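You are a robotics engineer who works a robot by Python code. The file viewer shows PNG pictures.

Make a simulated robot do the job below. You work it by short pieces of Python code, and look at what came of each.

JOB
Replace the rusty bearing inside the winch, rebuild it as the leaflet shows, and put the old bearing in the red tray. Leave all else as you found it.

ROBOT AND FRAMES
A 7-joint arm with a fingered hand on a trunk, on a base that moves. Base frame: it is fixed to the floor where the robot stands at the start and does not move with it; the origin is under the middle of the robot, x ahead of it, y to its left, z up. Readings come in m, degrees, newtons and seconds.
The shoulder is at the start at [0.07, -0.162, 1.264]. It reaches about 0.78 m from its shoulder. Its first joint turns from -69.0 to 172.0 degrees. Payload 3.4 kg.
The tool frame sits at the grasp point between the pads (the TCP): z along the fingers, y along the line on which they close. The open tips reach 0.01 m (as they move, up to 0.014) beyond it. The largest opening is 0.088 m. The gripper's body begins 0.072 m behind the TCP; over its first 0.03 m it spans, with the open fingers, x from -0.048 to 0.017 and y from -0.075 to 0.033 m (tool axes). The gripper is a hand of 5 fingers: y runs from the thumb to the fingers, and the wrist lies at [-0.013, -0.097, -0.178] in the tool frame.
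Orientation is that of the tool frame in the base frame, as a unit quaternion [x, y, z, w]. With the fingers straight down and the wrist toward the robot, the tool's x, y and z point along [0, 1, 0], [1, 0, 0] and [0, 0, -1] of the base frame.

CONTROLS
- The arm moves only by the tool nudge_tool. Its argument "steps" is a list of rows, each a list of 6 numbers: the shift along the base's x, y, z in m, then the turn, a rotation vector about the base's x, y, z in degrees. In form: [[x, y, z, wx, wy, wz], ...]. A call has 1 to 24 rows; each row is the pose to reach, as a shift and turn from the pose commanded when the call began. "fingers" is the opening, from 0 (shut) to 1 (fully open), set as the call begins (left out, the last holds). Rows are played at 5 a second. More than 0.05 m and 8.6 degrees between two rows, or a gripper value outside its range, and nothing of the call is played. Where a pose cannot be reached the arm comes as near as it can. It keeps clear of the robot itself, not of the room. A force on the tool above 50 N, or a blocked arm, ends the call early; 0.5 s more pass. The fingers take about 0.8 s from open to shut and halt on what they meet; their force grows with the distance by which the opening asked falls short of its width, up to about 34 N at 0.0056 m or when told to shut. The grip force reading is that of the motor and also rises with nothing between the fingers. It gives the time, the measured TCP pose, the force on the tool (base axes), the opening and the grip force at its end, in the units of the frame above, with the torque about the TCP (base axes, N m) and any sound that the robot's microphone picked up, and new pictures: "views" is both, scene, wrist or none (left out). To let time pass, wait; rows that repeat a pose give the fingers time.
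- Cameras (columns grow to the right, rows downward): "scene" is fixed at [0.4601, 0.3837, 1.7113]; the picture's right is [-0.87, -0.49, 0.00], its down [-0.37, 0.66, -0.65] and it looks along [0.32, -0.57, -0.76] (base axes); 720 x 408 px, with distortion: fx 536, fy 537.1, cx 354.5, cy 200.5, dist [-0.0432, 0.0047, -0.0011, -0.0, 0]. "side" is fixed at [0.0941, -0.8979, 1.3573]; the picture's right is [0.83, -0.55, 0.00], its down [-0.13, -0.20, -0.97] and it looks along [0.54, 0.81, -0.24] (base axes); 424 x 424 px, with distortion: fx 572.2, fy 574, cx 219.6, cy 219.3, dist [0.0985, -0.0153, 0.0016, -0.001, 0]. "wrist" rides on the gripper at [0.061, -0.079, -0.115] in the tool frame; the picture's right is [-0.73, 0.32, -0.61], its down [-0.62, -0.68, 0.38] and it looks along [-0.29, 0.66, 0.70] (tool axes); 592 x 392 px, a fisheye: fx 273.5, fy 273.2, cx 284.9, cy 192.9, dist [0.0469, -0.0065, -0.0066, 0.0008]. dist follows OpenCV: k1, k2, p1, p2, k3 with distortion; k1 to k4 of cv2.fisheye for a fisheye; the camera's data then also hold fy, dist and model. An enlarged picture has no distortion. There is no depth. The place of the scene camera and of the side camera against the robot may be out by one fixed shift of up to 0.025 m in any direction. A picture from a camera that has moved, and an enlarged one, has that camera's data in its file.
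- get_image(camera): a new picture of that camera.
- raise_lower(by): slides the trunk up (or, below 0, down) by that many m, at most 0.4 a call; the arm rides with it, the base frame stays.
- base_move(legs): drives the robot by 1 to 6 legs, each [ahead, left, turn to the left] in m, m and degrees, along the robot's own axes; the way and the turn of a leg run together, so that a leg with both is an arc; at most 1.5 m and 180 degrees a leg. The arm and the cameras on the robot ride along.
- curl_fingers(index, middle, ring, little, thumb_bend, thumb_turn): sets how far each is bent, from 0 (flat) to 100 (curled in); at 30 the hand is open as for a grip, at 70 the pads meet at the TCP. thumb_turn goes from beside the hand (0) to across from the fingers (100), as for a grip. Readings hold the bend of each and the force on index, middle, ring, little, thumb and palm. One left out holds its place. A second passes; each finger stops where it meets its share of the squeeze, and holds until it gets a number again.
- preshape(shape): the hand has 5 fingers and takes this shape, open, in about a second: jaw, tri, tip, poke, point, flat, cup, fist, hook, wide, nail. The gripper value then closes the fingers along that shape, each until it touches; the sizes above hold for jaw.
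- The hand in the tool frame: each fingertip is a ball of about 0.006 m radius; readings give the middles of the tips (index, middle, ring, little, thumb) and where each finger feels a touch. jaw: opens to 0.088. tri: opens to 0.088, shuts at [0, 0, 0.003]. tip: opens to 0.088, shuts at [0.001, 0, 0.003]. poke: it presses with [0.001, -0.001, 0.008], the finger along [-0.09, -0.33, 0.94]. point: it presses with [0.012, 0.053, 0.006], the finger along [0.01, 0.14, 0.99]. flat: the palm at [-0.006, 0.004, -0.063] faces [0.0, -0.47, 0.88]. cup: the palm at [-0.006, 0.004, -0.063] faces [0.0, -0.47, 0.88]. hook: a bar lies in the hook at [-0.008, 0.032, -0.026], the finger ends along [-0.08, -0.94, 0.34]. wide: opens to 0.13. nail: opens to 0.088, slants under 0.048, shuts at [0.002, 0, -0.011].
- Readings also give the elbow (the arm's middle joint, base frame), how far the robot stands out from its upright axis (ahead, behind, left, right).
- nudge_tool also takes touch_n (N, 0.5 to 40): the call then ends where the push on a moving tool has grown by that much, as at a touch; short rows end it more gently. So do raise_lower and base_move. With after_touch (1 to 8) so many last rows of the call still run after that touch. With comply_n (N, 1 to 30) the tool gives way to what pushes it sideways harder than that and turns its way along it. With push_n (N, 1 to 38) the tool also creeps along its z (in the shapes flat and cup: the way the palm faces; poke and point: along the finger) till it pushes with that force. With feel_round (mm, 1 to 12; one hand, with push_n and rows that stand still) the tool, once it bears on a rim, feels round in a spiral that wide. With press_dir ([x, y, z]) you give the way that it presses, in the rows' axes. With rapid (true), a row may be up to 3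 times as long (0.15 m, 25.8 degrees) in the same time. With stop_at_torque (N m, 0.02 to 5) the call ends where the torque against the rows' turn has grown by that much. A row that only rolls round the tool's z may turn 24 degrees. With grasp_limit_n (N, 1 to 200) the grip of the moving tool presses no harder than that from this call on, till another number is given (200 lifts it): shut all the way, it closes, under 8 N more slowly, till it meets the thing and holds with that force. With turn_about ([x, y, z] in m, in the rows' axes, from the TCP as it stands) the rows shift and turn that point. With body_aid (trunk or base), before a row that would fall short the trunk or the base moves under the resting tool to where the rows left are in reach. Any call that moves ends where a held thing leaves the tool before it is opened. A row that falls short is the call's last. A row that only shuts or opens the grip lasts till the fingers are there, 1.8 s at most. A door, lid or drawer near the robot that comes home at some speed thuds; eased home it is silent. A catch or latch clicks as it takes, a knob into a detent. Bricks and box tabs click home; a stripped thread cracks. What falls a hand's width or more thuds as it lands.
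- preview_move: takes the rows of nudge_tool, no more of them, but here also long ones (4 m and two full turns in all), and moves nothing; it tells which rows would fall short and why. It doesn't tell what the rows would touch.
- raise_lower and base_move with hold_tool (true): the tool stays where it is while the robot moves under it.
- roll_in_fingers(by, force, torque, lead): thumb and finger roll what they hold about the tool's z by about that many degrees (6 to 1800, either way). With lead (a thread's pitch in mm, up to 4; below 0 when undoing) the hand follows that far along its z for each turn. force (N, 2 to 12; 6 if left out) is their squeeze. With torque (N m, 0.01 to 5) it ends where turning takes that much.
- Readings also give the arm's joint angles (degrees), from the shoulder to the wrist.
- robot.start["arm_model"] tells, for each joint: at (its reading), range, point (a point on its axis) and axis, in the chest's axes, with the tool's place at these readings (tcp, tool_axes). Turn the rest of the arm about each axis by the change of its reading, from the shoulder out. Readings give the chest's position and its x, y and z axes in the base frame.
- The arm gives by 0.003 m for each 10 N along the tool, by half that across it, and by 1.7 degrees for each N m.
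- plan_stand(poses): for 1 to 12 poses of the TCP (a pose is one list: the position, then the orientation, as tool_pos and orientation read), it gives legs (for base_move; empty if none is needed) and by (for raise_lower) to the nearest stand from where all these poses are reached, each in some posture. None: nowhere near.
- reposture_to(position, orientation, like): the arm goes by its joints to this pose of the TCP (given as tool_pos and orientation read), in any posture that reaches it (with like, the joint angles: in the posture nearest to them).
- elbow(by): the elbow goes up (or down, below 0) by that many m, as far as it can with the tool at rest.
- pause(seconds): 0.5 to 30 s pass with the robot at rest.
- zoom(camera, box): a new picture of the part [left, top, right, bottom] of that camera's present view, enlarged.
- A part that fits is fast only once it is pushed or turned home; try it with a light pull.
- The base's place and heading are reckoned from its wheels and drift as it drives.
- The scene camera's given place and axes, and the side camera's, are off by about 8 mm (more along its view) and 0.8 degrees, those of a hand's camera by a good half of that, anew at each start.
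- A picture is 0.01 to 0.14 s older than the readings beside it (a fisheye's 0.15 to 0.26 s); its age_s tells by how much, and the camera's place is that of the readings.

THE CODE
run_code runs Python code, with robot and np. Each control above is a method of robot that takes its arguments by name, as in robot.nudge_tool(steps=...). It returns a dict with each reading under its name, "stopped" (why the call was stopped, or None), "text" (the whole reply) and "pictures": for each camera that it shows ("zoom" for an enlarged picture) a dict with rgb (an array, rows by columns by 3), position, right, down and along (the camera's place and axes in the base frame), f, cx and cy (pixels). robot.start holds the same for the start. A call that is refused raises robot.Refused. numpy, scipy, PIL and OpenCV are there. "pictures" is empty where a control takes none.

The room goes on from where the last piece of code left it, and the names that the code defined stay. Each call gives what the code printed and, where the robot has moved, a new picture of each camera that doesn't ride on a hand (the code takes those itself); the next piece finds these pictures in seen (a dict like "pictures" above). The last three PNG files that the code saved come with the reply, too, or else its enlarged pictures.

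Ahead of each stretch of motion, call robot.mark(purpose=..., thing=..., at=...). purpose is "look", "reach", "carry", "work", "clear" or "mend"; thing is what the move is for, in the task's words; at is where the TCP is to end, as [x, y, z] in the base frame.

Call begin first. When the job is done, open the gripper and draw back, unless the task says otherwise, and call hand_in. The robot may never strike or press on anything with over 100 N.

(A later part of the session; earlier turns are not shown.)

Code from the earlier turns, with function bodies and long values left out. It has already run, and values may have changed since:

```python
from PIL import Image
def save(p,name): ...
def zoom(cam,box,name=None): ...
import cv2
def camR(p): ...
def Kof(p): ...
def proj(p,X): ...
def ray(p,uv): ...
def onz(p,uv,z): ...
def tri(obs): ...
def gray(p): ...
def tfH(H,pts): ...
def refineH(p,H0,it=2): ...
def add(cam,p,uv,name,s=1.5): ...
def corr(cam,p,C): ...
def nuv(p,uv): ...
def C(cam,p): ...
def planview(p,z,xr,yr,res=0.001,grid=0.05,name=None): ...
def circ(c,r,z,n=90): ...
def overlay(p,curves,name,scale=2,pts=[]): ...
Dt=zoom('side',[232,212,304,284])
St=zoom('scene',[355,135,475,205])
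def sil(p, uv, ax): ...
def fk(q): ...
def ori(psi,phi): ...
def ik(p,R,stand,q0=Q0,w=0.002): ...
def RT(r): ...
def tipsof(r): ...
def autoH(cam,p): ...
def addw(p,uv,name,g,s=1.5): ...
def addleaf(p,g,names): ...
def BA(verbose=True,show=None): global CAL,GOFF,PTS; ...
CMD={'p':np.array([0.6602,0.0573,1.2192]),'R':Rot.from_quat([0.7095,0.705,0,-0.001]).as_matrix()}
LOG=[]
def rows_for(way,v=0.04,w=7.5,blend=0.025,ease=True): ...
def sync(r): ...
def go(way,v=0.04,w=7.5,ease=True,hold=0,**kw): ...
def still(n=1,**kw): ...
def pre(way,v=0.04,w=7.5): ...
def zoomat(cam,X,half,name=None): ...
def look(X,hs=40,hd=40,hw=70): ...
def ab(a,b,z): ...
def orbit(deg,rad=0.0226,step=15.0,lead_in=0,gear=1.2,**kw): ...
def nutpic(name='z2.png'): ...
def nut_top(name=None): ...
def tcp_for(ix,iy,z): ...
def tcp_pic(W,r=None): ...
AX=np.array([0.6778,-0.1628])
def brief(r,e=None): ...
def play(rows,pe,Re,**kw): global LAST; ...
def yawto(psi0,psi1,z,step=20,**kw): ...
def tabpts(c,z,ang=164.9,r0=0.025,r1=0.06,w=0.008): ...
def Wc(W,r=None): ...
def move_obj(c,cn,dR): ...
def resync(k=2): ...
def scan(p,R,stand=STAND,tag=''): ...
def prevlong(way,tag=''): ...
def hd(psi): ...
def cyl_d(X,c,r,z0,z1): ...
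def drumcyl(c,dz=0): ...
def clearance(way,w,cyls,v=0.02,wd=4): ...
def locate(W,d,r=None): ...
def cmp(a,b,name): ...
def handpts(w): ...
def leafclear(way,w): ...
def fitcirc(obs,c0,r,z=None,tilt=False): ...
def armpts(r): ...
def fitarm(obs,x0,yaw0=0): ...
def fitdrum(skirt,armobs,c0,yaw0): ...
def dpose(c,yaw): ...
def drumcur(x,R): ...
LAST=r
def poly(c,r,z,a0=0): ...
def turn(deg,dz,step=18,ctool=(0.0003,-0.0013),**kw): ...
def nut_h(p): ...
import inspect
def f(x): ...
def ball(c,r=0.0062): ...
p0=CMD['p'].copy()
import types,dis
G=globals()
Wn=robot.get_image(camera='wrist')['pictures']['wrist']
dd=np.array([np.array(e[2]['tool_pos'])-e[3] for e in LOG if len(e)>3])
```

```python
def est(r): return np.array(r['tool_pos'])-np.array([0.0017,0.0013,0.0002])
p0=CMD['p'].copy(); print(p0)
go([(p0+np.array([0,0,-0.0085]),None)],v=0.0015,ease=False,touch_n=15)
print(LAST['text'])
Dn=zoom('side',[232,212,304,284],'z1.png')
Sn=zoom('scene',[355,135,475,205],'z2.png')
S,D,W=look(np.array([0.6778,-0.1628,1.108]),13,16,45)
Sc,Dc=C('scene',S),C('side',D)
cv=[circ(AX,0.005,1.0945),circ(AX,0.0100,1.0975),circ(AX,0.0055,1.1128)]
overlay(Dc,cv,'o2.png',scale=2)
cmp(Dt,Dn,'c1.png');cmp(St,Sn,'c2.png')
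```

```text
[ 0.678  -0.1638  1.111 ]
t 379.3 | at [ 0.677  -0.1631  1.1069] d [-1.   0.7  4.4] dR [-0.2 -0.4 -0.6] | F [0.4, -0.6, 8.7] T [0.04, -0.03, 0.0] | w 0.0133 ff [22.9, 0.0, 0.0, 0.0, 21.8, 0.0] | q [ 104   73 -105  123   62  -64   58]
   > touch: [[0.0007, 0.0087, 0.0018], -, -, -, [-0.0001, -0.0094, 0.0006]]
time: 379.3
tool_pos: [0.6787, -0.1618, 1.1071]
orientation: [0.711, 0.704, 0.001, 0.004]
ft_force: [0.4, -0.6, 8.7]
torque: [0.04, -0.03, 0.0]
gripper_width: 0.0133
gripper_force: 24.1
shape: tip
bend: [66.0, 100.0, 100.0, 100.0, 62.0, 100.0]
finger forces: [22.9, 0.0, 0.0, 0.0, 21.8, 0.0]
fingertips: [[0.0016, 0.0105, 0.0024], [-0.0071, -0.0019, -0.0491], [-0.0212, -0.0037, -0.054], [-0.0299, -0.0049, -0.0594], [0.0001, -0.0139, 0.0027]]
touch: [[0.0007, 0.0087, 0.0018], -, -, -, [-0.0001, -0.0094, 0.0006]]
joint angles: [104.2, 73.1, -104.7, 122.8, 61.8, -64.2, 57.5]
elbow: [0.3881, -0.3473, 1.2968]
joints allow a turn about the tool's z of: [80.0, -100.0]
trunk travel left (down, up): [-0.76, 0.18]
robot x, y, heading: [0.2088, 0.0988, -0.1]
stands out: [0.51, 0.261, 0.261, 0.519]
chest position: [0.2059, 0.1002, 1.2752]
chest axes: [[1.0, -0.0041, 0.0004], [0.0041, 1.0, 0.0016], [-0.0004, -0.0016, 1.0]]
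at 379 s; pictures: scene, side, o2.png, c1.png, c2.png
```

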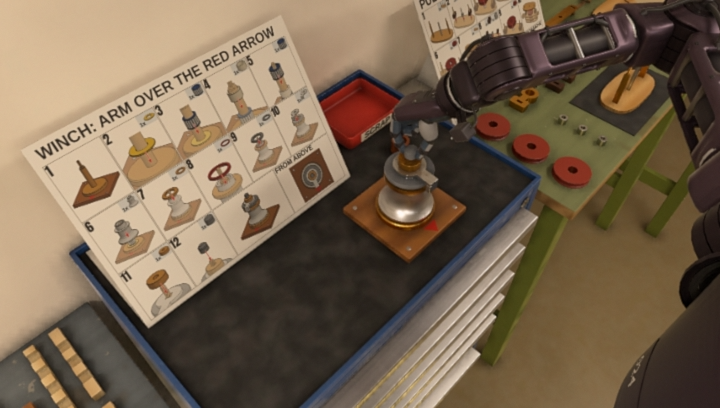

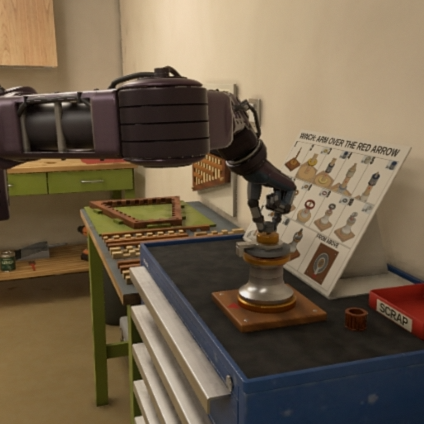

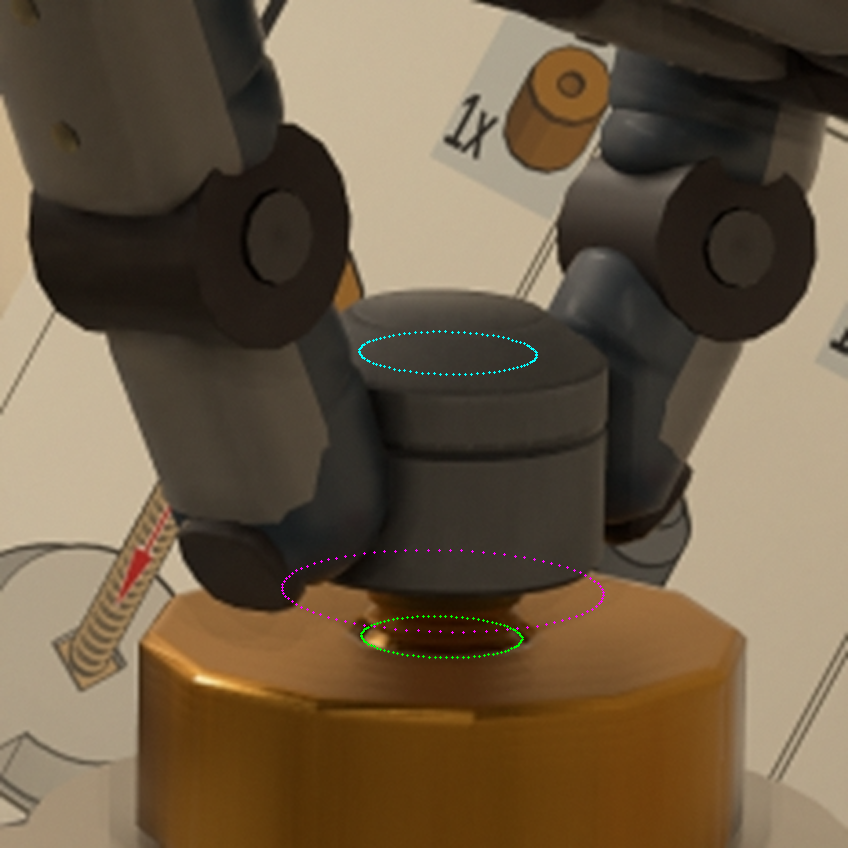

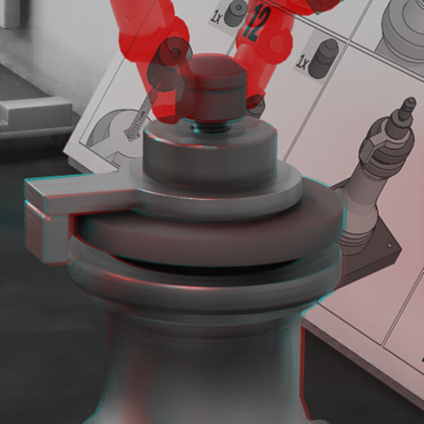

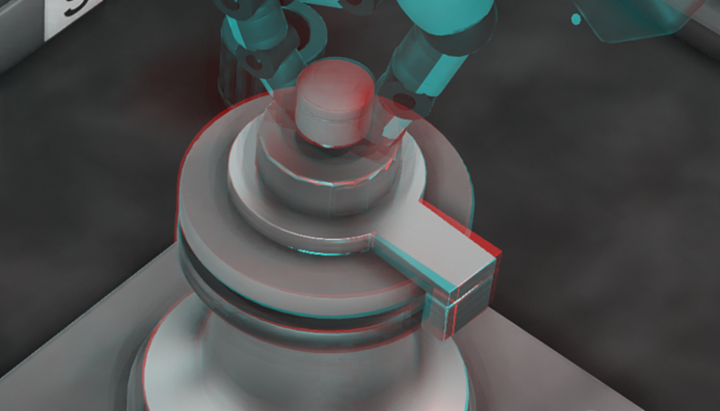

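```python
def sbs(a,b,box,name,k=4):
    x0,y0,x1,y1=box
    im=np.hstack([a['rgb'][y0:y1,x0:x1],b['rgb'][y0:y1,x0:x1]])
    im=np.clip((im/255.)**0.7*255,0,255).astype(np.uint8)
    im=cv2.resize(im,None,fx=k,fy=k,interpolation=cv2.INTER_CUBIC)
    Image.fromarray(im).save(name)
sbs(Dt,Dn,(150,35,285,160),'c1.png')
for im in (Dt,Dn):
    g=im['rgb'].astype(float).mean(2)[:,218:232].mean(1)
    print(np.round(g[48:62]).astype(int), np.round(g[78:90]).astype(int), np.round(g[114:130]).astype(int))
```

```text
[172 171 170 170 170 170 171 171 156 138 123 110 104 101] [84 81 78 74 72 71 71 71 71 71 71 67] [66 66 65 65 65 63 63 60 39 34 49 47 35 28 30 37]
[167 166 166 166 168 157 123  98  81  68  64  60  58  57] [52 51 50 50 51 51 51 51 49 42 34 31] [52 51 51 53 50 37 34 41 43 46 49 46 39 35 34 37]
at 379 s; pictures: c1.png
```

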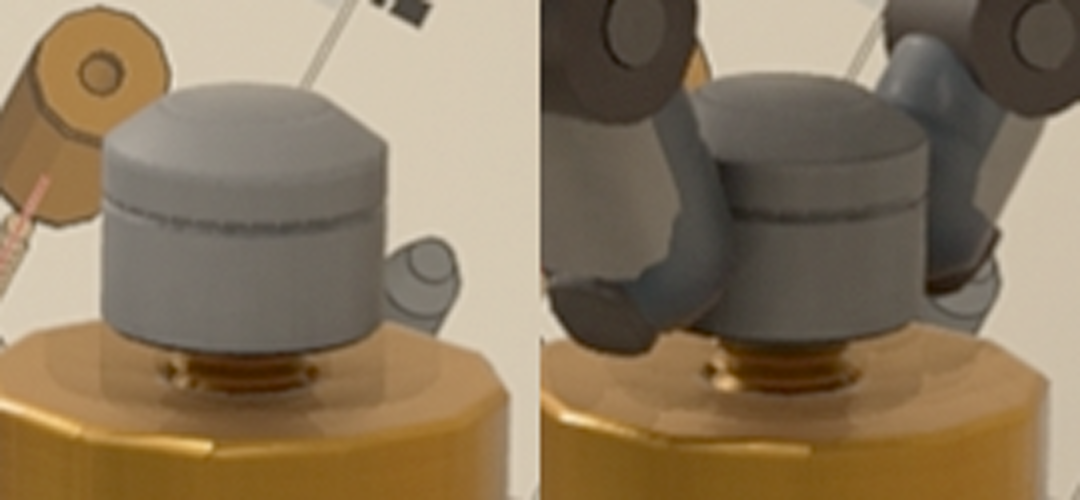

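```python
p0=CMD['p'].copy(); print(p0)
go([(p0+np.array([0,0,-0.006]),None)],v=0.0015,ease=False,touch_n=12)
print(LAST['text'])
Dn=zoom('side',[232,212,304,284])
sbs(Dt,Dn,(150,35,285,160),'c1.png')
for im in (Dt,Dn):
    g=im['rgb'].astype(float).mean(2)[:,218:232].mean(1)
    print(np.round(g[48:62]).astype(int), np.round(g[84:96]).astype(int), np.round(g[114:130]).astype(int))
```

```text
[ 0.678  -0.1638  1.1025]
t 380.4 | at [ 0.6787 -0.1626  1.1039] d [0.7 1.2 7.4] dR [-0.2 -0.9 -0.6] | F [1.1, -1.2, 15.0] T [0.03, -0.05, 0.01] | w 0.0139 ff [25.5, 0.0, 0.1, 0.0, 24.1, 0.0] | q [ 104   73 -105  123   61  -64   58]
   > touch: [[0.0008, 0.0099, 0.0024], -, -, -, [-0.0002, -0.0103, 0.001]]
   > heard: snap
time: 380.4
tool_pos: [0.6804, -0.1613, 1.1041]
orientation: [0.711, 0.703, 0.004, 0.007]
ft_force: [1.1, -1.2, 15.0]
torque: [0.03, -0.05, 0.01]
gripper_width: 0.0139
gripper_force: 24.0
shape: tip
bend: [66.0, 100.0, 100.0, 100.0, 61.0, 100.0]
finger forces: [25.5, 0.0, 0.1, 0.0, 24.1, 0.0]
fingertips: [[0.0016, 0.0105, 0.0024], [-0.0071, -0.0019, -0.0491], [-0.0217, -0.0031, -0.0553], [-0.0314, -0.0055, -0.0583], [0.0, -0.0128, 0.0013]]
touch: [[0.0008, 0.0099, 0.0024], -, -, -, [-0.0002, -0.0103, 0.001]]
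joint angles: [103.7, 73.2, -104.7, 122.9, 60.9, -63.8, 57.9]
elbow: [0.3861, -0.3483, 1.2969]
joints allow a turn about the tool's z of: [80.0, -110.0]
trunk travel left (down, up): [-0.76, 0.18]
robot x, y, heading: [0.2088, 0.0988, -0.1]
stands out: [0.51, 0.261, 0.261, 0.519]
chest position: [0.2044, 0.1008, 1.2737]
chest axes: [[1.0, -0.0042, 0.0013], [0.0042, 1.0, 0.0014], [-0.0013, -0.0014, 1.0]]
heard: snap
[172 171 170 170 170 170 171 171 156 138 123 110 104 101] [71 71 71 71 71 67 55 47 49 57 67 70] [66 66 65 65 65 63 63 60 39 34 49 47 35 28 30 37]
[167 167 166 166 165 165 166 166 148 116  92  74  65  62] [51 51 51 51 51 48 42 33 27 34 48 52] [51 51 51 50 50 49 50 46 31 30 44 43 33 27 29 34]
at 380 s; pictures: scene, side, c1.png
```

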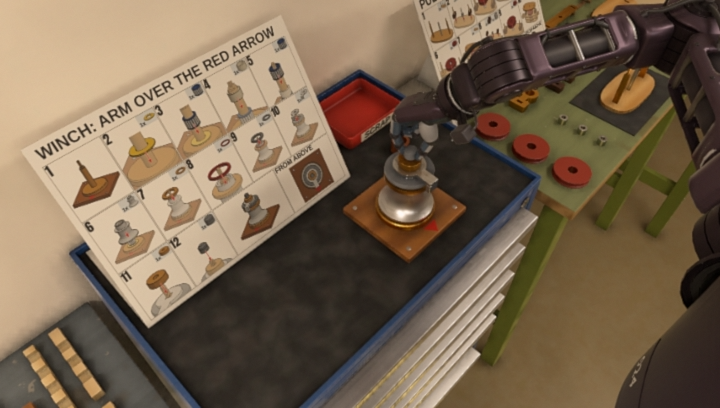

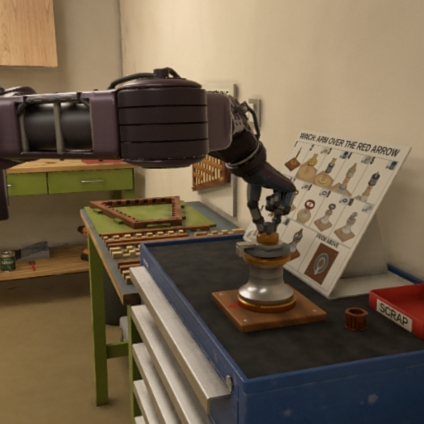

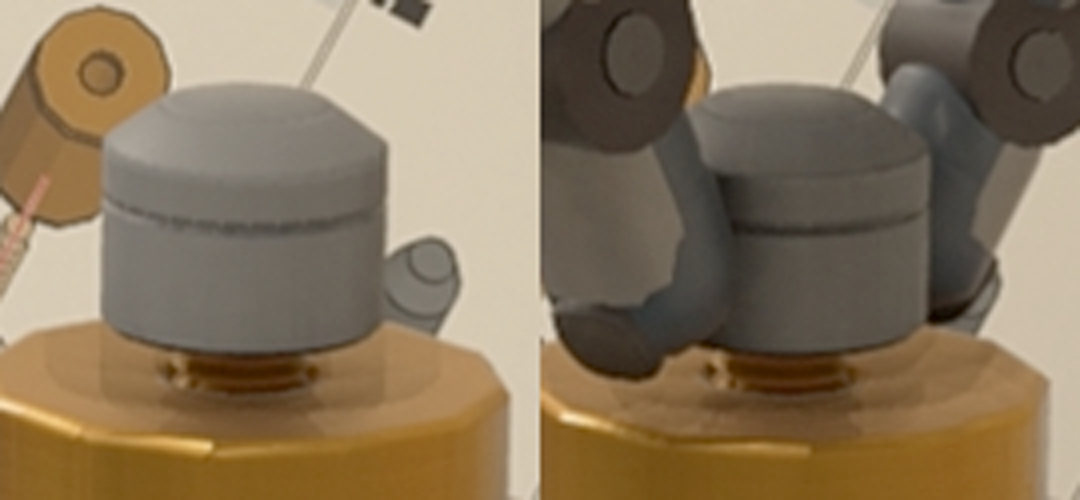

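```python
p0=CMD['p'].copy(); print(p0)
go([(p0+np.array([0,0,0.0085]),None)],v=0.003,ease=False)
fz=LAST['ft_force'][2]
p0=CMD['p'].copy()
go([(p0+np.array([0,0,0.0060]),None)],v=0.001,ease=False,touch_n=float(max(1.0,min(6,fz+2.5))))
print(LAST['text'])
Dn=zoom('side',[232,212,304,284])
sbs(Dt,Dn,(150,35,285,160),'c1.png')
for im in (Dt,Dn):
    g=im['rgb'].astype(float).mean(2)[:,218:232].mean(1)
    print(np.round(g[48:62]).astype(int), np.round(g[84:96]).astype(int), np.round(g[114:130]).astype(int))
```

```text
[ 0.678  -0.1638  1.0965]
t 381.3 | at [ 0.678  -0.1636  1.1059] d [-0.   0.2  0.9] dR [-0.2 -0.5 -0.6] | F [-0.1, -1.3, 4.0] T [0.0, -0.11, 0.01] | w 0.0135 ff [23.9, 0.0, 0.0, 0.1, 23.1, 0.0] | q [ 104   73 -104  123   62  -64   58]
   > touch: [[0.0008, 0.0092, 0.0025], -, -, -, [0.0009, -0.0098, 0.0002]]
t 383.1 | at [ 0.678  -0.1652  1.1115] d [-0.  -1.4  0.5] dR [-0.3 -0.3 -0.6] | F [0.6, -0.5, 0.4] T [0.02, -0.01, 0.0] | w 0.0131 ff [22.3, 0.0, 0.1, 0.1, 21.7, 0.0] | q [ 105   73 -104  123   63  -65   57]
   > touch: [[0.0011, 0.0088, 0.0024], -, -, -, [0.0033, -0.01, 0.0007]]
   > heard: pop
time: 383.1
tool_pos: [0.6797, -0.1639, 1.1117]
orientation: [0.711, 0.703, 0.0, 0.004]
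ft_force: [0.6, -0.5, 0.4]
torque: [0.02, -0.01, 0.0]
gripper_width: 0.0131
gripper_force: 24.2
shape: tip
bend: [66.0, 100.0, 100.0, 100.0, 62.0, 100.0]
finger forces: [22.3, 0.0, 0.1, 0.1, 21.7, 0.0]
fingertips: [[0.0016, 0.0105, 0.0024], [-0.0071, -0.0019, -0.0491], [-0.0217, -0.0031, -0.0553], [-0.0314, -0.0055, -0.0583], [0.0026, -0.0129, 0.0024]]
touch: [[0.0011, 0.0088, 0.0024], -, -, -, [0.0033, -0.01, 0.0007]]
joint angles: [104.6, 73.3, -103.9, 122.9, 62.8, -65.2, 56.8]
elbow: [0.3864, -0.3478, 1.2984]
joints allow a turn about the tool's z of: [70.0, -100.0]
trunk travel left (down, up): [-0.76, 0.18]
robot x, y, heading: [0.2088, 0.0988, -0.1]
stands out: [0.51, 0.261, 0.261, 0.52]
chest position: [0.2064, 0.0983, 1.2755]
chest axes: [[1.0, -0.0041, -0.0007], [0.0041, 1.0, 0.0023], [0.0007, -0.0023, 1.0]]
heard: pop
[172 171 170 170 170 170 171 171 156 138 123 110 104 101] [71 71 71 71 71 67 55 47 49 57 67 70] [66 66 65 65 65 63 63 60 39 34 49 47 35 28 30 37]
[58 56 54 52 50 50 49 49 49 49 50 49 49 47] [52 51 51 52 52 52 52 52 52 52 52 52] [60 49 48 51 55 58 57 56 56 58 59 58 59 61 54 46]
at 383 s; pictures: scene, side, c1.png
```

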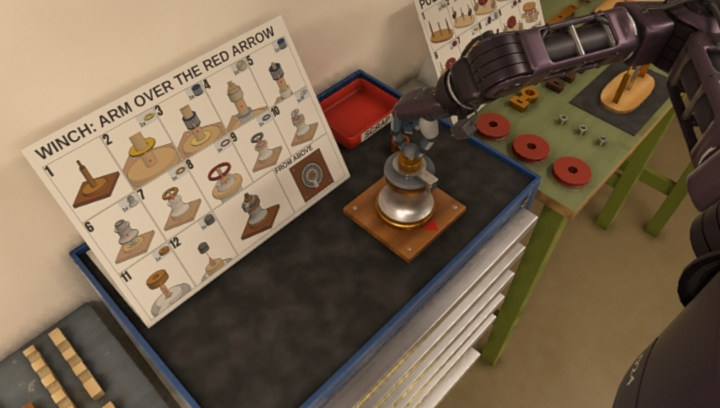

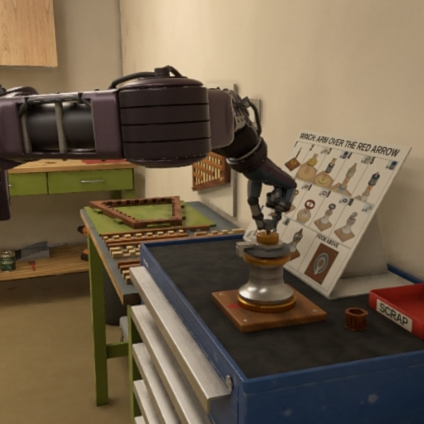

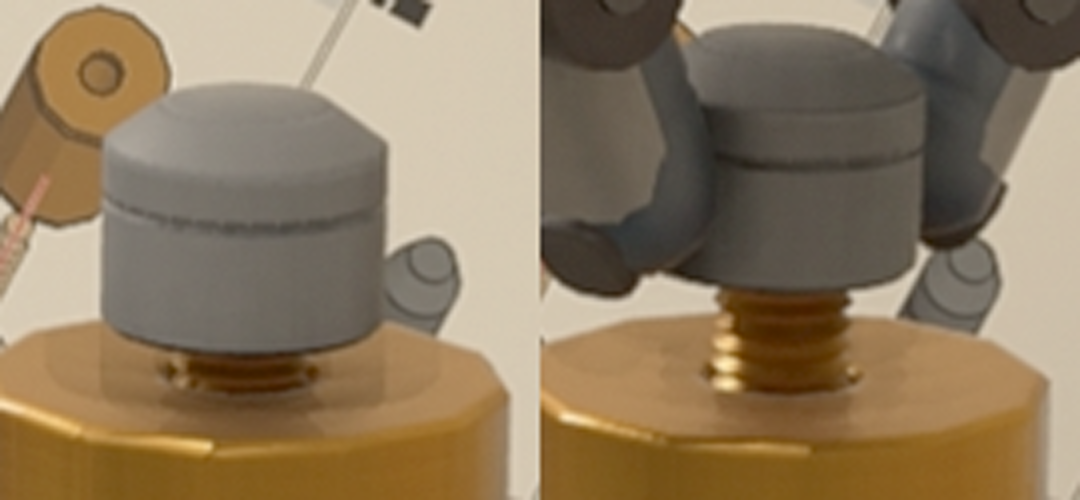

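```python
p0=CMD['p'].copy(); print(p0)
robot.mark(purpose='mend',thing='winch cap',at=[0.678,-0.1638,1.107])
go([(np.array([0.678,-0.1638,1.1160]),None)],v=0.003,ease=False)
go([(np.array([0.678,-0.1636,1.1095]),None)],v=0.0022,ease=False,touch_n=3)
if not LAST['stopped']:
    go([(np.array([0.678,-0.1636,1.0960]),None)],v=0.002,ease=False,touch_n=18)
print(LAST['text'])
Dn=zoom('side',[232,212,304,284])
sbs(Dt,Dn,(150,35,285,160),'c1.png')
for im in (Dt,Dn):
    g=im['rgb'].astype(float).mean(2)[:,218:232].mean(1)
    print(np.round(g[48:62]).astype(int), np.round(g[84:96]).astype(int), np.round(g[114:130]).astype(int))
```

```text
[ 0.678  -0.1638  1.111 ]
t 383.8 | at [ 0.6777 -0.1629  1.1173] d [-0.3  0.9  1.3] dR [-0.3 -0.3 -0.6] | F [-0.6, -0.1, -0.1] T [0.04, 0.02, 0.05] | w 0.0131 ff [22.0, 0.1, 0.0, 0.0, 21.5, 0.1] | q [ 105   73 -103  123   64  -66   56]
   > touch: [[0.0013, 0.0092, 0.0011], -, -, -, [0.0029, -0.0101, 0.0003]]
t 384.9 | at [ 0.6774 -0.1631  1.1125] d [-0.6  0.6  0. ] dR [-0.3 -0.3 -0.6] | F [0.5, -0.5, 0.3] T [0.0, -0.03, 0.01] | w 0.0131 ff [23.6, 0.0, 0.1, 0.0, 22.6, 0.0] | q [ 105   73 -103  123   63  -66   57]
   > touch: [[0.0011, 0.0086, 0.0015], -, -, -, [0.0021, -0.0104, 0.0004]]
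   > stopped in row 3: the force on the tool changed by as much as was asked; the commanded pose now lies on the row's line, as far along as the tool got
time: 384.9
tool_pos: [0.6791, -0.1618, 1.1127]
orientation: [0.711, 0.703, 0.0, 0.004]
ft_force: [0.5, -0.5, 0.3]
torque: [0.0, -0.03, 0.01]
gripper_width: 0.0131
gripper_force: 23.8
shape: tip
bend: [65.0, 100.0, 100.0, 100.0, 62.0, 100.0]
finger forces: [23.6, 0.0, 0.1, 0.0, 22.6, 0.0]
fingertips: [[0.0002, 0.0115, 0.0032], [-0.0071, -0.0019, -0.0491], [-0.0217, -0.0031, -0.0553], [-0.0314, -0.0055, -0.0583], [0.002, -0.0138, 0.0024]]
touch: [[0.0011, 0.0086, 0.0015], -, -, -, [0.0021, -0.0104, 0.0004]]
joint angles: [104.6, 73.2, -103.4, 122.9, 63.2, -65.7, 56.7]
elbow: [0.3902, -0.3498, 1.2986]
joints allow a turn about the tool's z of: [70.0, -100.0]
trunk travel left (down, up): [-0.762, 0.178]
robot x, y, heading: [0.2088, 0.0988, -0.1]
stands out: [0.51, 0.261, 0.261, 0.519]
chest position: [0.2061, 0.0985, 1.2754]
chest axes: [[1.0, -0.0041, -0.0005], [0.0041, 1.0, 0.0022], [0.0005, -0.0022, 1.0]]
stopped in row 3: the force on the tool changed by as much as was asked; the commanded pose now lies on the row's line, as far along as the tool got
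[172 171 170 170 170 170 171 171 156 138 123 110 104 101] [71 71 71 71 71 67 55 47 49 57 67 70] [66 66 65 65 65 63 63 60 39 34 49 47 35 28 30 37]
[48 48 46 43 50 54 52 51 51 52 52 52 52 52] [53 53 53 53 53 53 52 53 53 54 55 47] [67 59 60 62 62 61 62 62 61 61 61 62 65 65 56 48]
at 385 s; pictures: scene, side, c1.png
```

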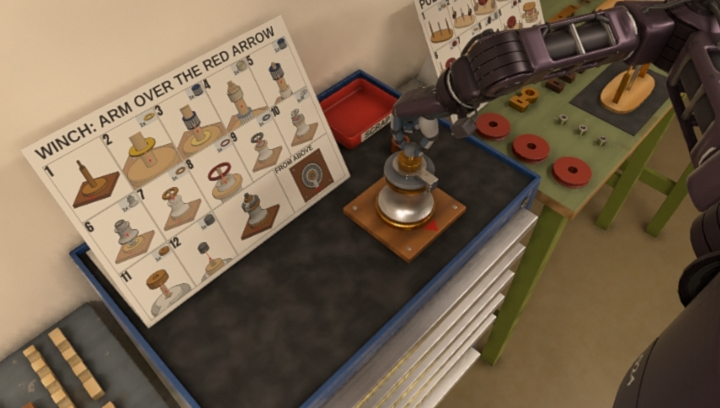

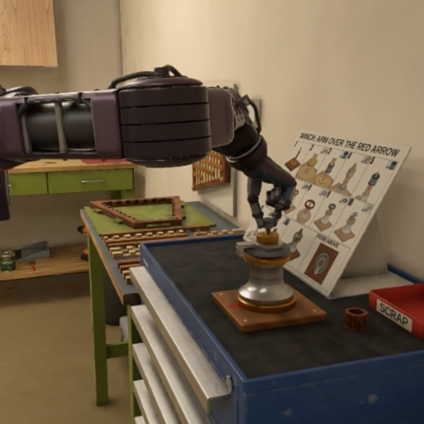

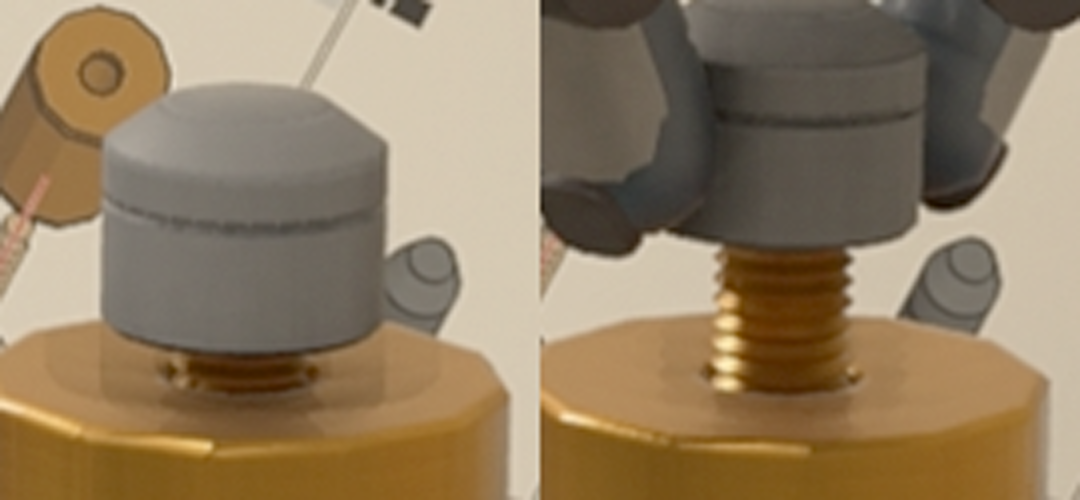

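```python
print(CMD['p'])
S,D,W=look(np.array([0.6778,-0.1628,1.110]),13,16,45)
Sc,Dc=C('scene',S),C('side',D)
cv=[circ(AX,0.005,1.0945),circ(AX,0.0100,1.1060),circ(AX,0.0055,1.1214)]
overlay(Sc,cv,'o1.png',scale=2);overlay(Dc,cv,'o2.png',scale=2)
```

```text
[ 0.678  -0.1637  1.1125]
at 385 s; pictures: z3.png, o1.png, o2.png
```

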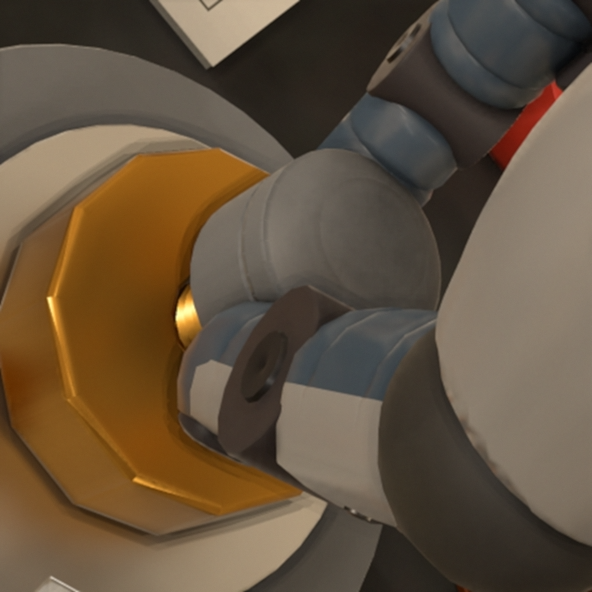

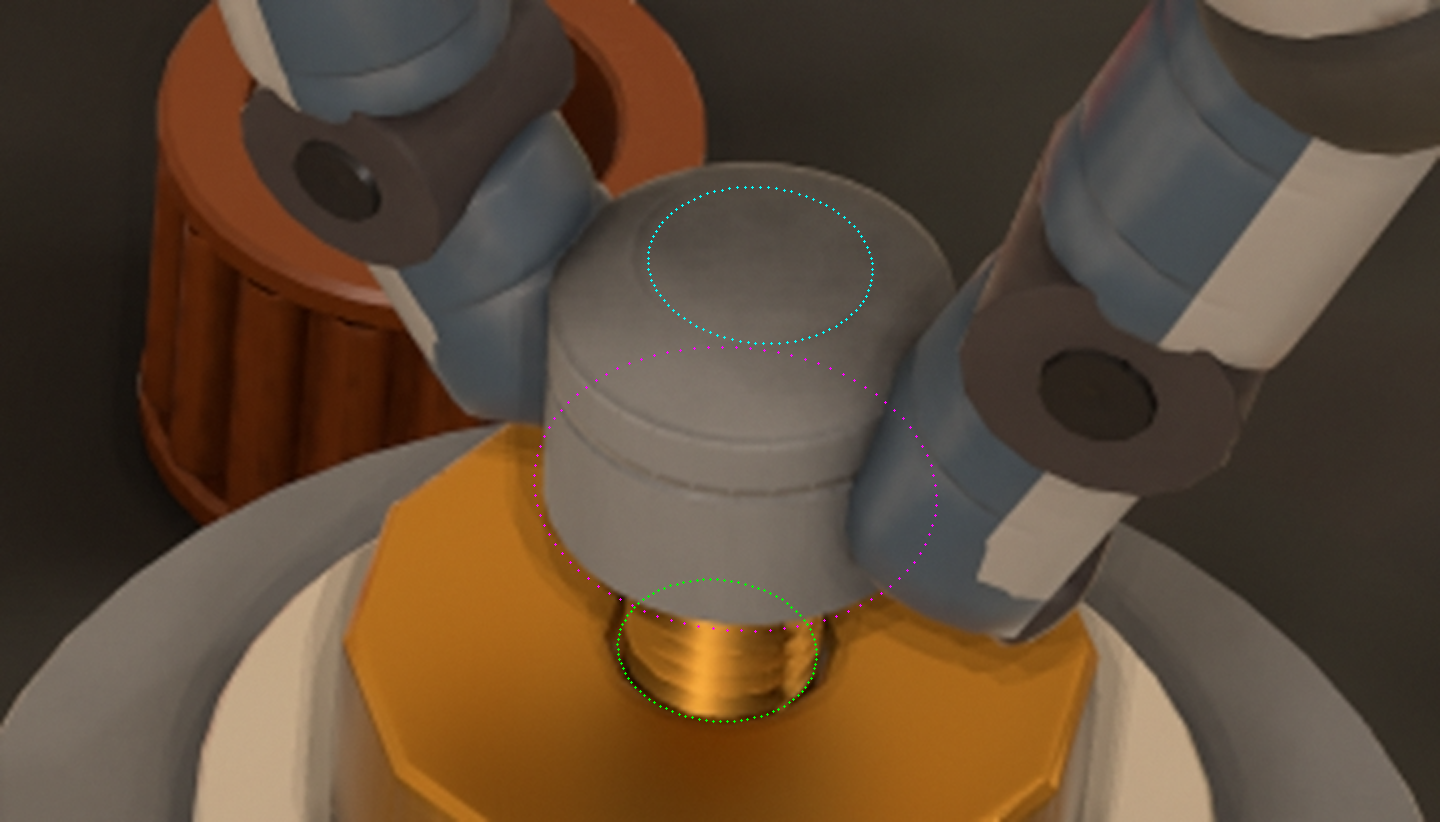

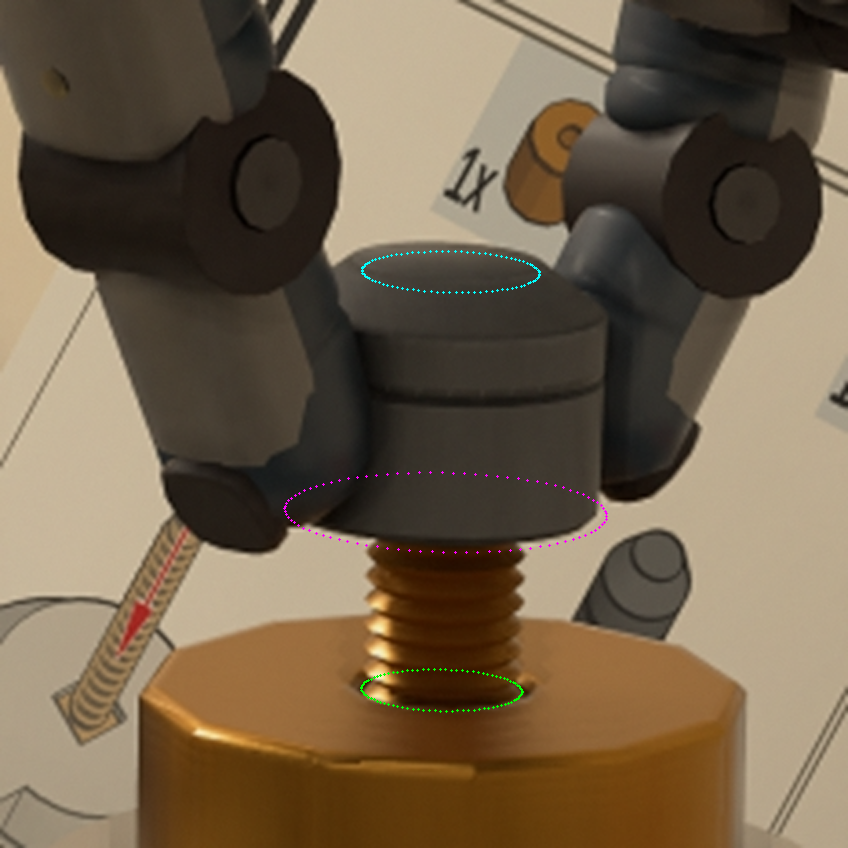

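```python
robot.mark(purpose='work',thing='winch cap',at=[0.6784,-0.1642,1.106])
go([(np.array([0.6784,-0.1642,1.1122]),None),(np.array([0.6784,-0.1642,1.1070]),None)],v=0.0018,ease=False,touch_n=6)
if not LAST['stopped'] and LAST['ft_force'][2]<4:
    go([(np.array([0.6782,-0.1640,1.0945]),None)],v=0.002,ease=False,touch_n=17)
print(LAST['text'])
Dn=zoom('side',[232,212,304,284])
sbs(Dt,Dn,(150,35,285,160),'c1.png')
for im in (Dt,Dn):
    g=im['rgb'].astype(float).mean(2)[:,218:232].mean(1)
    print(np.round(g[48:62]).astype(int), np.round(g[84:96]).astype(int), np.round(g[114:130]).astype(int))
```

```text
t 386.1 | at [ 0.6776 -0.164   1.1101] d [-0.8  0.2  3.1] dR [-0.3 -0.3 -0.6] | F [0.8, 1.4, -0.4] T [0.03, 0.0, 0.0] | w 0.0129 ff [23.4, 0.1, 0.1, 0.0, 22.5, 0.0] | q [ 104   73 -104  123   62  -65   57]
   > touch: [[-0.0001, 0.0092, 0.0016], -, -, -, [-0.0006, -0.0093, 0.0014]]
t 387.9 | at [ 0.6775 -0.1629  1.1045] d [-0.7  1.1 10. ] dR [-0.2 -1.  -0.6] | F [-1.0, 0.2, 16.0] T [-0.01, -0.02, 0.0] | w 0.0134 ff [24.7, 0.0, 0.0, 0.0, 24.8, 0.0] | q [ 103   73 -104  123   61  -64   58]
   > touch: [[-0.0007, 0.0091, 0.0034], -, -, -, [-0.0014, -0.0101, 0.0004]]
   > heard: snap
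time: 387.9
tool_pos: [0.6792, -0.1616, 1.1047]
orientation: [0.711, 0.703, 0.005, 0.007]
ft_force: [-1.0, 0.2, 16.0]
torque: [-0.01, -0.02, 0.0]
gripper_width: 0.0134
gripper_force: 24.3
shape: tip
bend: [66.0, 100.0, 100.0, 100.0, 61.0, 100.0]
finger forces: [24.7, 0.0, 0.0, 0.0, 24.8, 0.0]
fingertips: [[0.0011, 0.0109, 0.0026], [-0.0071, -0.0019, -0.0491], [-0.0217, -0.0031, -0.0553], [-0.0314, -0.0055, -0.0583], [-0.0005, -0.0128, 0.0004]]
touch: [[-0.0007, 0.0091, 0.0034], -, -, -, [-0.0014, -0.0101, 0.0004]]
joint angles: [102.7, 73.3, -103.8, 122.8, 60.7, -63.8, 57.7]
elbow: [0.388, -0.3466, 1.291]
joints allow a turn about the tool's z of: [80.0, -110.0]
trunk travel left (down, up): [-0.762, 0.178]
robot x, y, heading: [0.2088, 0.0988, -0.1]
stands out: [0.51, 0.261, 0.261, 0.518]
chest position: [0.2045, 0.1006, 1.2752]
chest axes: [[1.0, -0.0042, 0.0014], [0.0042, 1.0, 0.0011], [-0.0014, -0.0011, 1.0]]
heard: snap
[172 171 170 170 170 170 171 171 156 138 123 110 104 101] [71 71 71 71 71 67 55 47 49 57 67 70] [66 66 65 65 65 63 63 60 39 34 49 47 35 28 30 37]
[167 167 166 165 166 165 167 167 147 116  92  74  65  62] [50 50 51 51 51 49 42 34 28 34 48 52] [51 50 51 50 50 49 49 46 30 29 42 41 32 27 29 34]
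at 388 s; pictures: scene, side, c1.png
```

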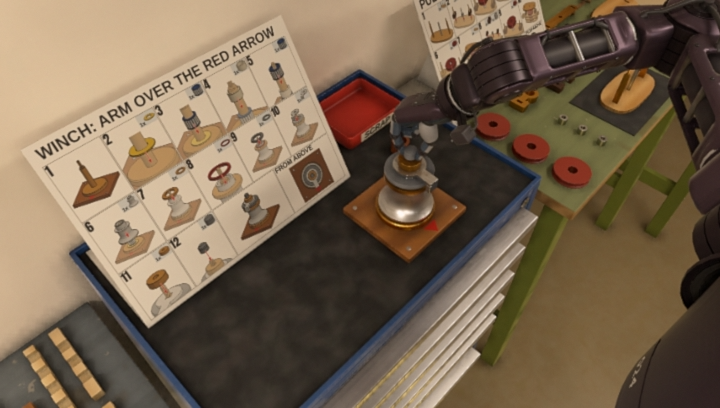

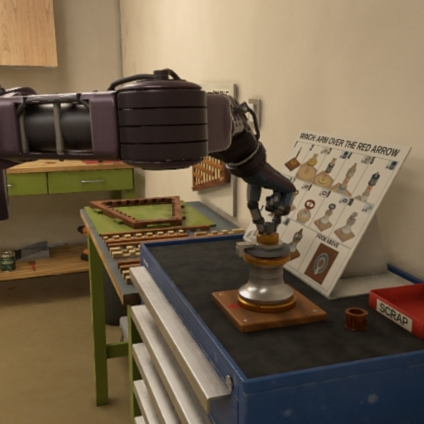

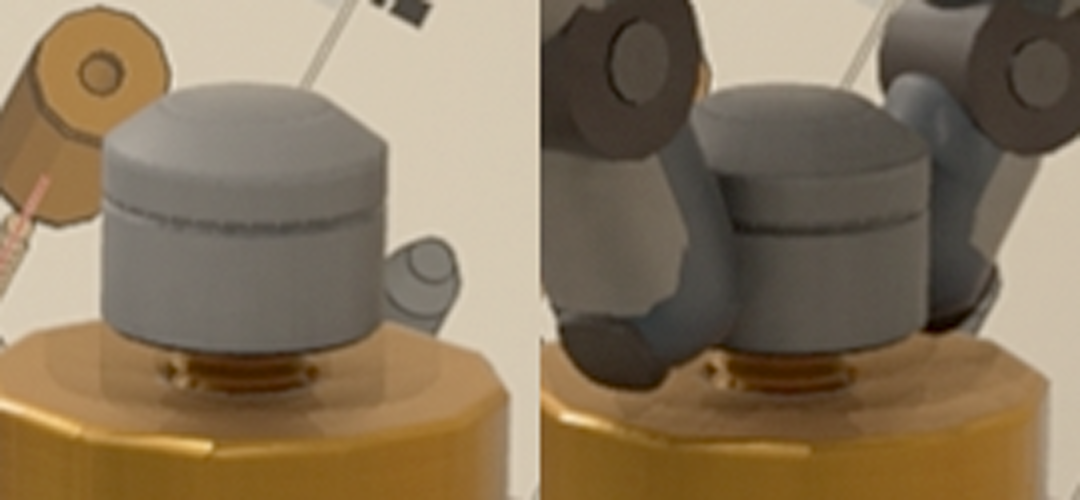

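```python
p0=CMD['p'].copy(); print(p0)
go([(p0+np.array([0,0,0.0105]),None)],v=0.003,ease=False,hold=2)
print(LAST['text'])
Dn=zoom('side',[232,212,304,284])
sbs(Dt,Dn,(150,35,285,160),'c1.png')
for im in (Dt,Dn):
    g=im['rgb'].astype(float).mean(2)[:,218:232].mean(1)
    print(np.round(g[48:62]).astype(int), np.round(g[84:96]).astype(int), np.round(g[114:130]).astype(int))
```

```text
[ 0.6782 -0.164   1.0945]
t 389.2 | at [ 0.6785 -0.1633  1.1063] d [0.3 0.7 1.3] dR [-0.4 -0.2 -0.6] | F [0.1, 0.3, -1.0] T [0.02, -0.07, 0.03] | w 0.0134 ff [22.1, 0.0, 0.0, 0.1, 22.0, 0.1] | q [ 103   73 -103  123   62  -65   57]
   > mean force: [0.11, 1.12, -0.06]
   > touch: [[0.001, 0.0088, 0.0034], -, -, -, [-0.0006, -0.0102, 0.001]]
time: 389.2
tool_pos: [0.6802, -0.162, 1.1065]
orientation: [0.711, 0.703, -0.001, 0.004]
ft_force: [0.1, 0.3, -1.0]
mean force: [0.11, 1.12, -0.06]
torque: [0.02, -0.07, 0.03]
gripper_width: 0.0134
gripper_force: 24.2
shape: tip
bend: [66.0, 100.0, 100.0, 100.0, 62.0, 100.0]
finger forces: [22.1, 0.0, 0.0, 0.1, 22.0, 0.1]
fingertips: [[0.0011, 0.0109, 0.0026], [-0.0071, -0.0019, -0.0491], [-0.0217, -0.0031, -0.0553], [-0.0314, -0.0055, -0.0583], [-0.0001, -0.0123, 0.0018]]
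touch: [[0.001, 0.0088, 0.0034], -, -, -, [-0.0006, -0.0102, 0.001]]
joint angles: [103.0, 73.3, -103.3, 122.9, 61.8, -64.7, 57.2]
elbow: [0.3879, -0.3503, 1.2946]
joints allow a turn about the tool's z of: [80.0, -100.0]
trunk travel left (down, up): [-0.762, 0.178]
robot x, y, heading: [0.2088, 0.0988, -0.1]
stands out: [0.511, 0.261, 0.261, 0.519]
chest position: [0.207, 0.1002, 1.275]
chest axes: [[1.0, -0.0041, -0.0006], [0.0041, 1.0, 0.0019], [0.0005, -0.0019, 1.0]]
[172 171 170 170 170 170 171 171 156 138 123 110 104 101] [71 71 71 71 71 67 55 47 49 57 67 70] [66 66 65 65 65 63 63 60 39 34 49 47 35 28 30 37]
[167 167 166 166 166 165 166 166 147 117  93  75  66  62] [50 50 50 51 51 49 41 34 27 34 48 52] [51 51 51 50 50 48 48 45 30 31 47 45 36 29 29 35]
at 389 s; pictures: scene, side, c1.png
```

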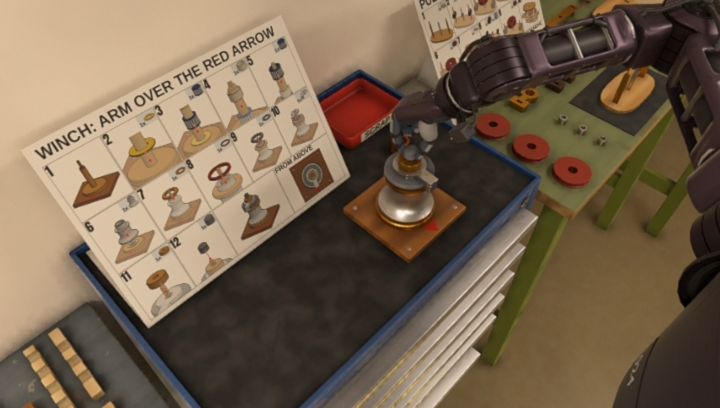

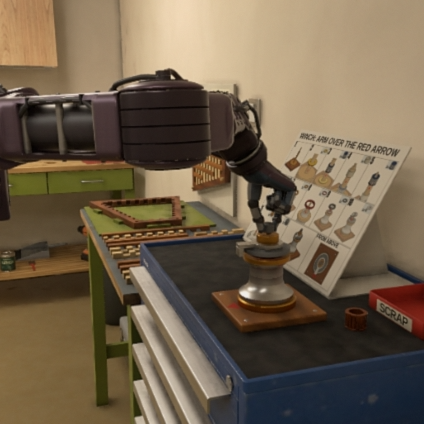

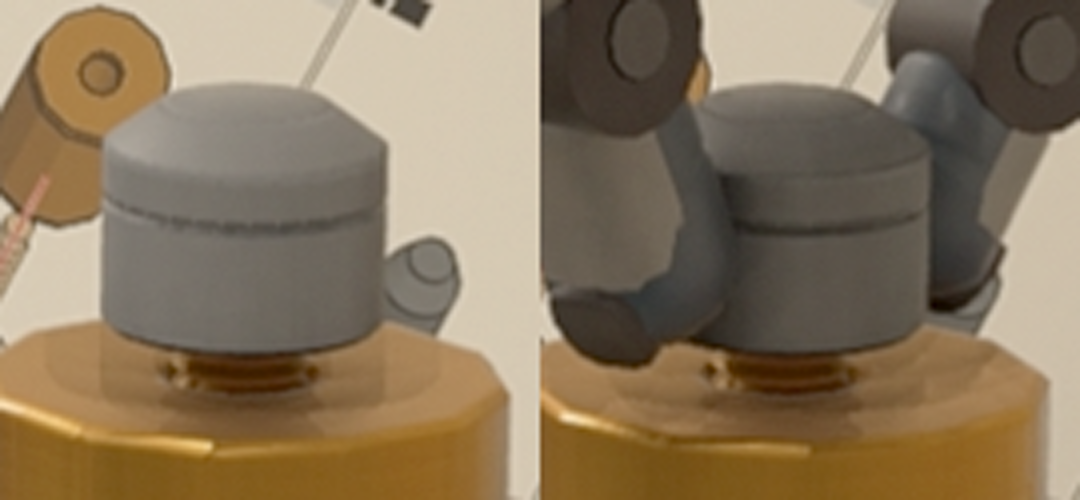

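```python
p0=CMD['p'].copy()
go([(p0+np.array([0,-0.0002,0.0009]),None)],v=0.001,ease=False,hold=2)
print(LAST['text'])
Dn=zoom('side',[232,212,304,284])
sbs(Dt,Dn,(150,35,285,160),'c1.png')
for im in (Dt,Dn):
    g=im['rgb'].astype(float).mean(2)[:,218:232].mean(1)
    print(np.round(g[48:62]).astype(int), np.round(g[84:96]).astype(int), np.round(g[114:130]).astype(int))
S,D,W=look(np.array([0.80,-0.32,0.98]),70,90,120)
```

```text
t 389.9 | at [ 0.6784 -0.1636  1.1064] d [0.2 0.6 0.5] dR [-0.4 -0.2 -0.6] | F [1.5, 2.2, -1.1] T [-0.01, -0.05, 0.01] | w 0.013 ff [22.9, 0.0, 0.1, 0.0, 22.0, 0.0] | q [ 103   73 -103  123   62  -65   57]
   > mean force: [1.22, 1.76, -1.19]
   > touch: [[0.0014, 0.0091, 0.0027], -, -, -, [0.0013, -0.0102, 0.0009]]
time: 389.9
tool_pos: [0.6801, -0.1623, 1.1066]
orientation: [0.711, 0.703, -0.001, 0.004]
ft_force: [1.5, 2.2, -1.1]
mean force: [1.22, 1.76, -1.19]
torque: [-0.01, -0.05, 0.01]
gripper_width: 0.013
gripper_force: 24.2
shape: tip
bend: [66.0, 100.0, 100.0, 100.0, 62.0, 100.0]
finger forces: [22.9, 0.0, 0.1, 0.0, 22.0, 0.0]
fingertips: [[0.0011, 0.0109, 0.0026], [-0.0071, -0.0019, -0.0491], [-0.0217, -0.0031, -0.0553], [-0.0314, -0.0055, -0.0583], [0.0015, -0.0134, 0.0015]]
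touch: [[0.0014, 0.0091, 0.0027], -, -, -, [0.0013, -0.0102, 0.0009]]
joint angles: [103.0, 73.4, -103.3, 123.0, 61.8, -64.7, 57.1]
elbow: [0.3872, -0.3492, 1.2958]
joints allow a turn about the tool's z of: [80.0, -100.0]
trunk travel left (down, up): [-0.762, 0.178]
robot x, y, heading: [0.2088, 0.0988, -0.1]
stands out: [0.511, 0.261, 0.261, 0.519]
chest position: [0.2074, 0.1004, 1.2751]
chest axes: [[1.0, -0.004, -0.0009], [0.004, 1.0, 0.0018], [0.0009, -0.0018, 1.0]]
[172 171 170 170 170 170 171 171 156 138 123 110 104 101] [71 71 71 71 71 67 55 47 49 57 67 70] [66 66 65 65 65 63 63 60 39 34 49 47 35 28 30 37]
[167 166 165 166 166 165 166 165 146 117  93  75  66  62] [51 51 51 50 51 49 43 34 27 33 48 52] [51 51 51 51 51 50 50 46 31 31 46 45 35 29 29 35]
at 390 s; pictures: scene, side, z1.png, z2.png, z3.png
```

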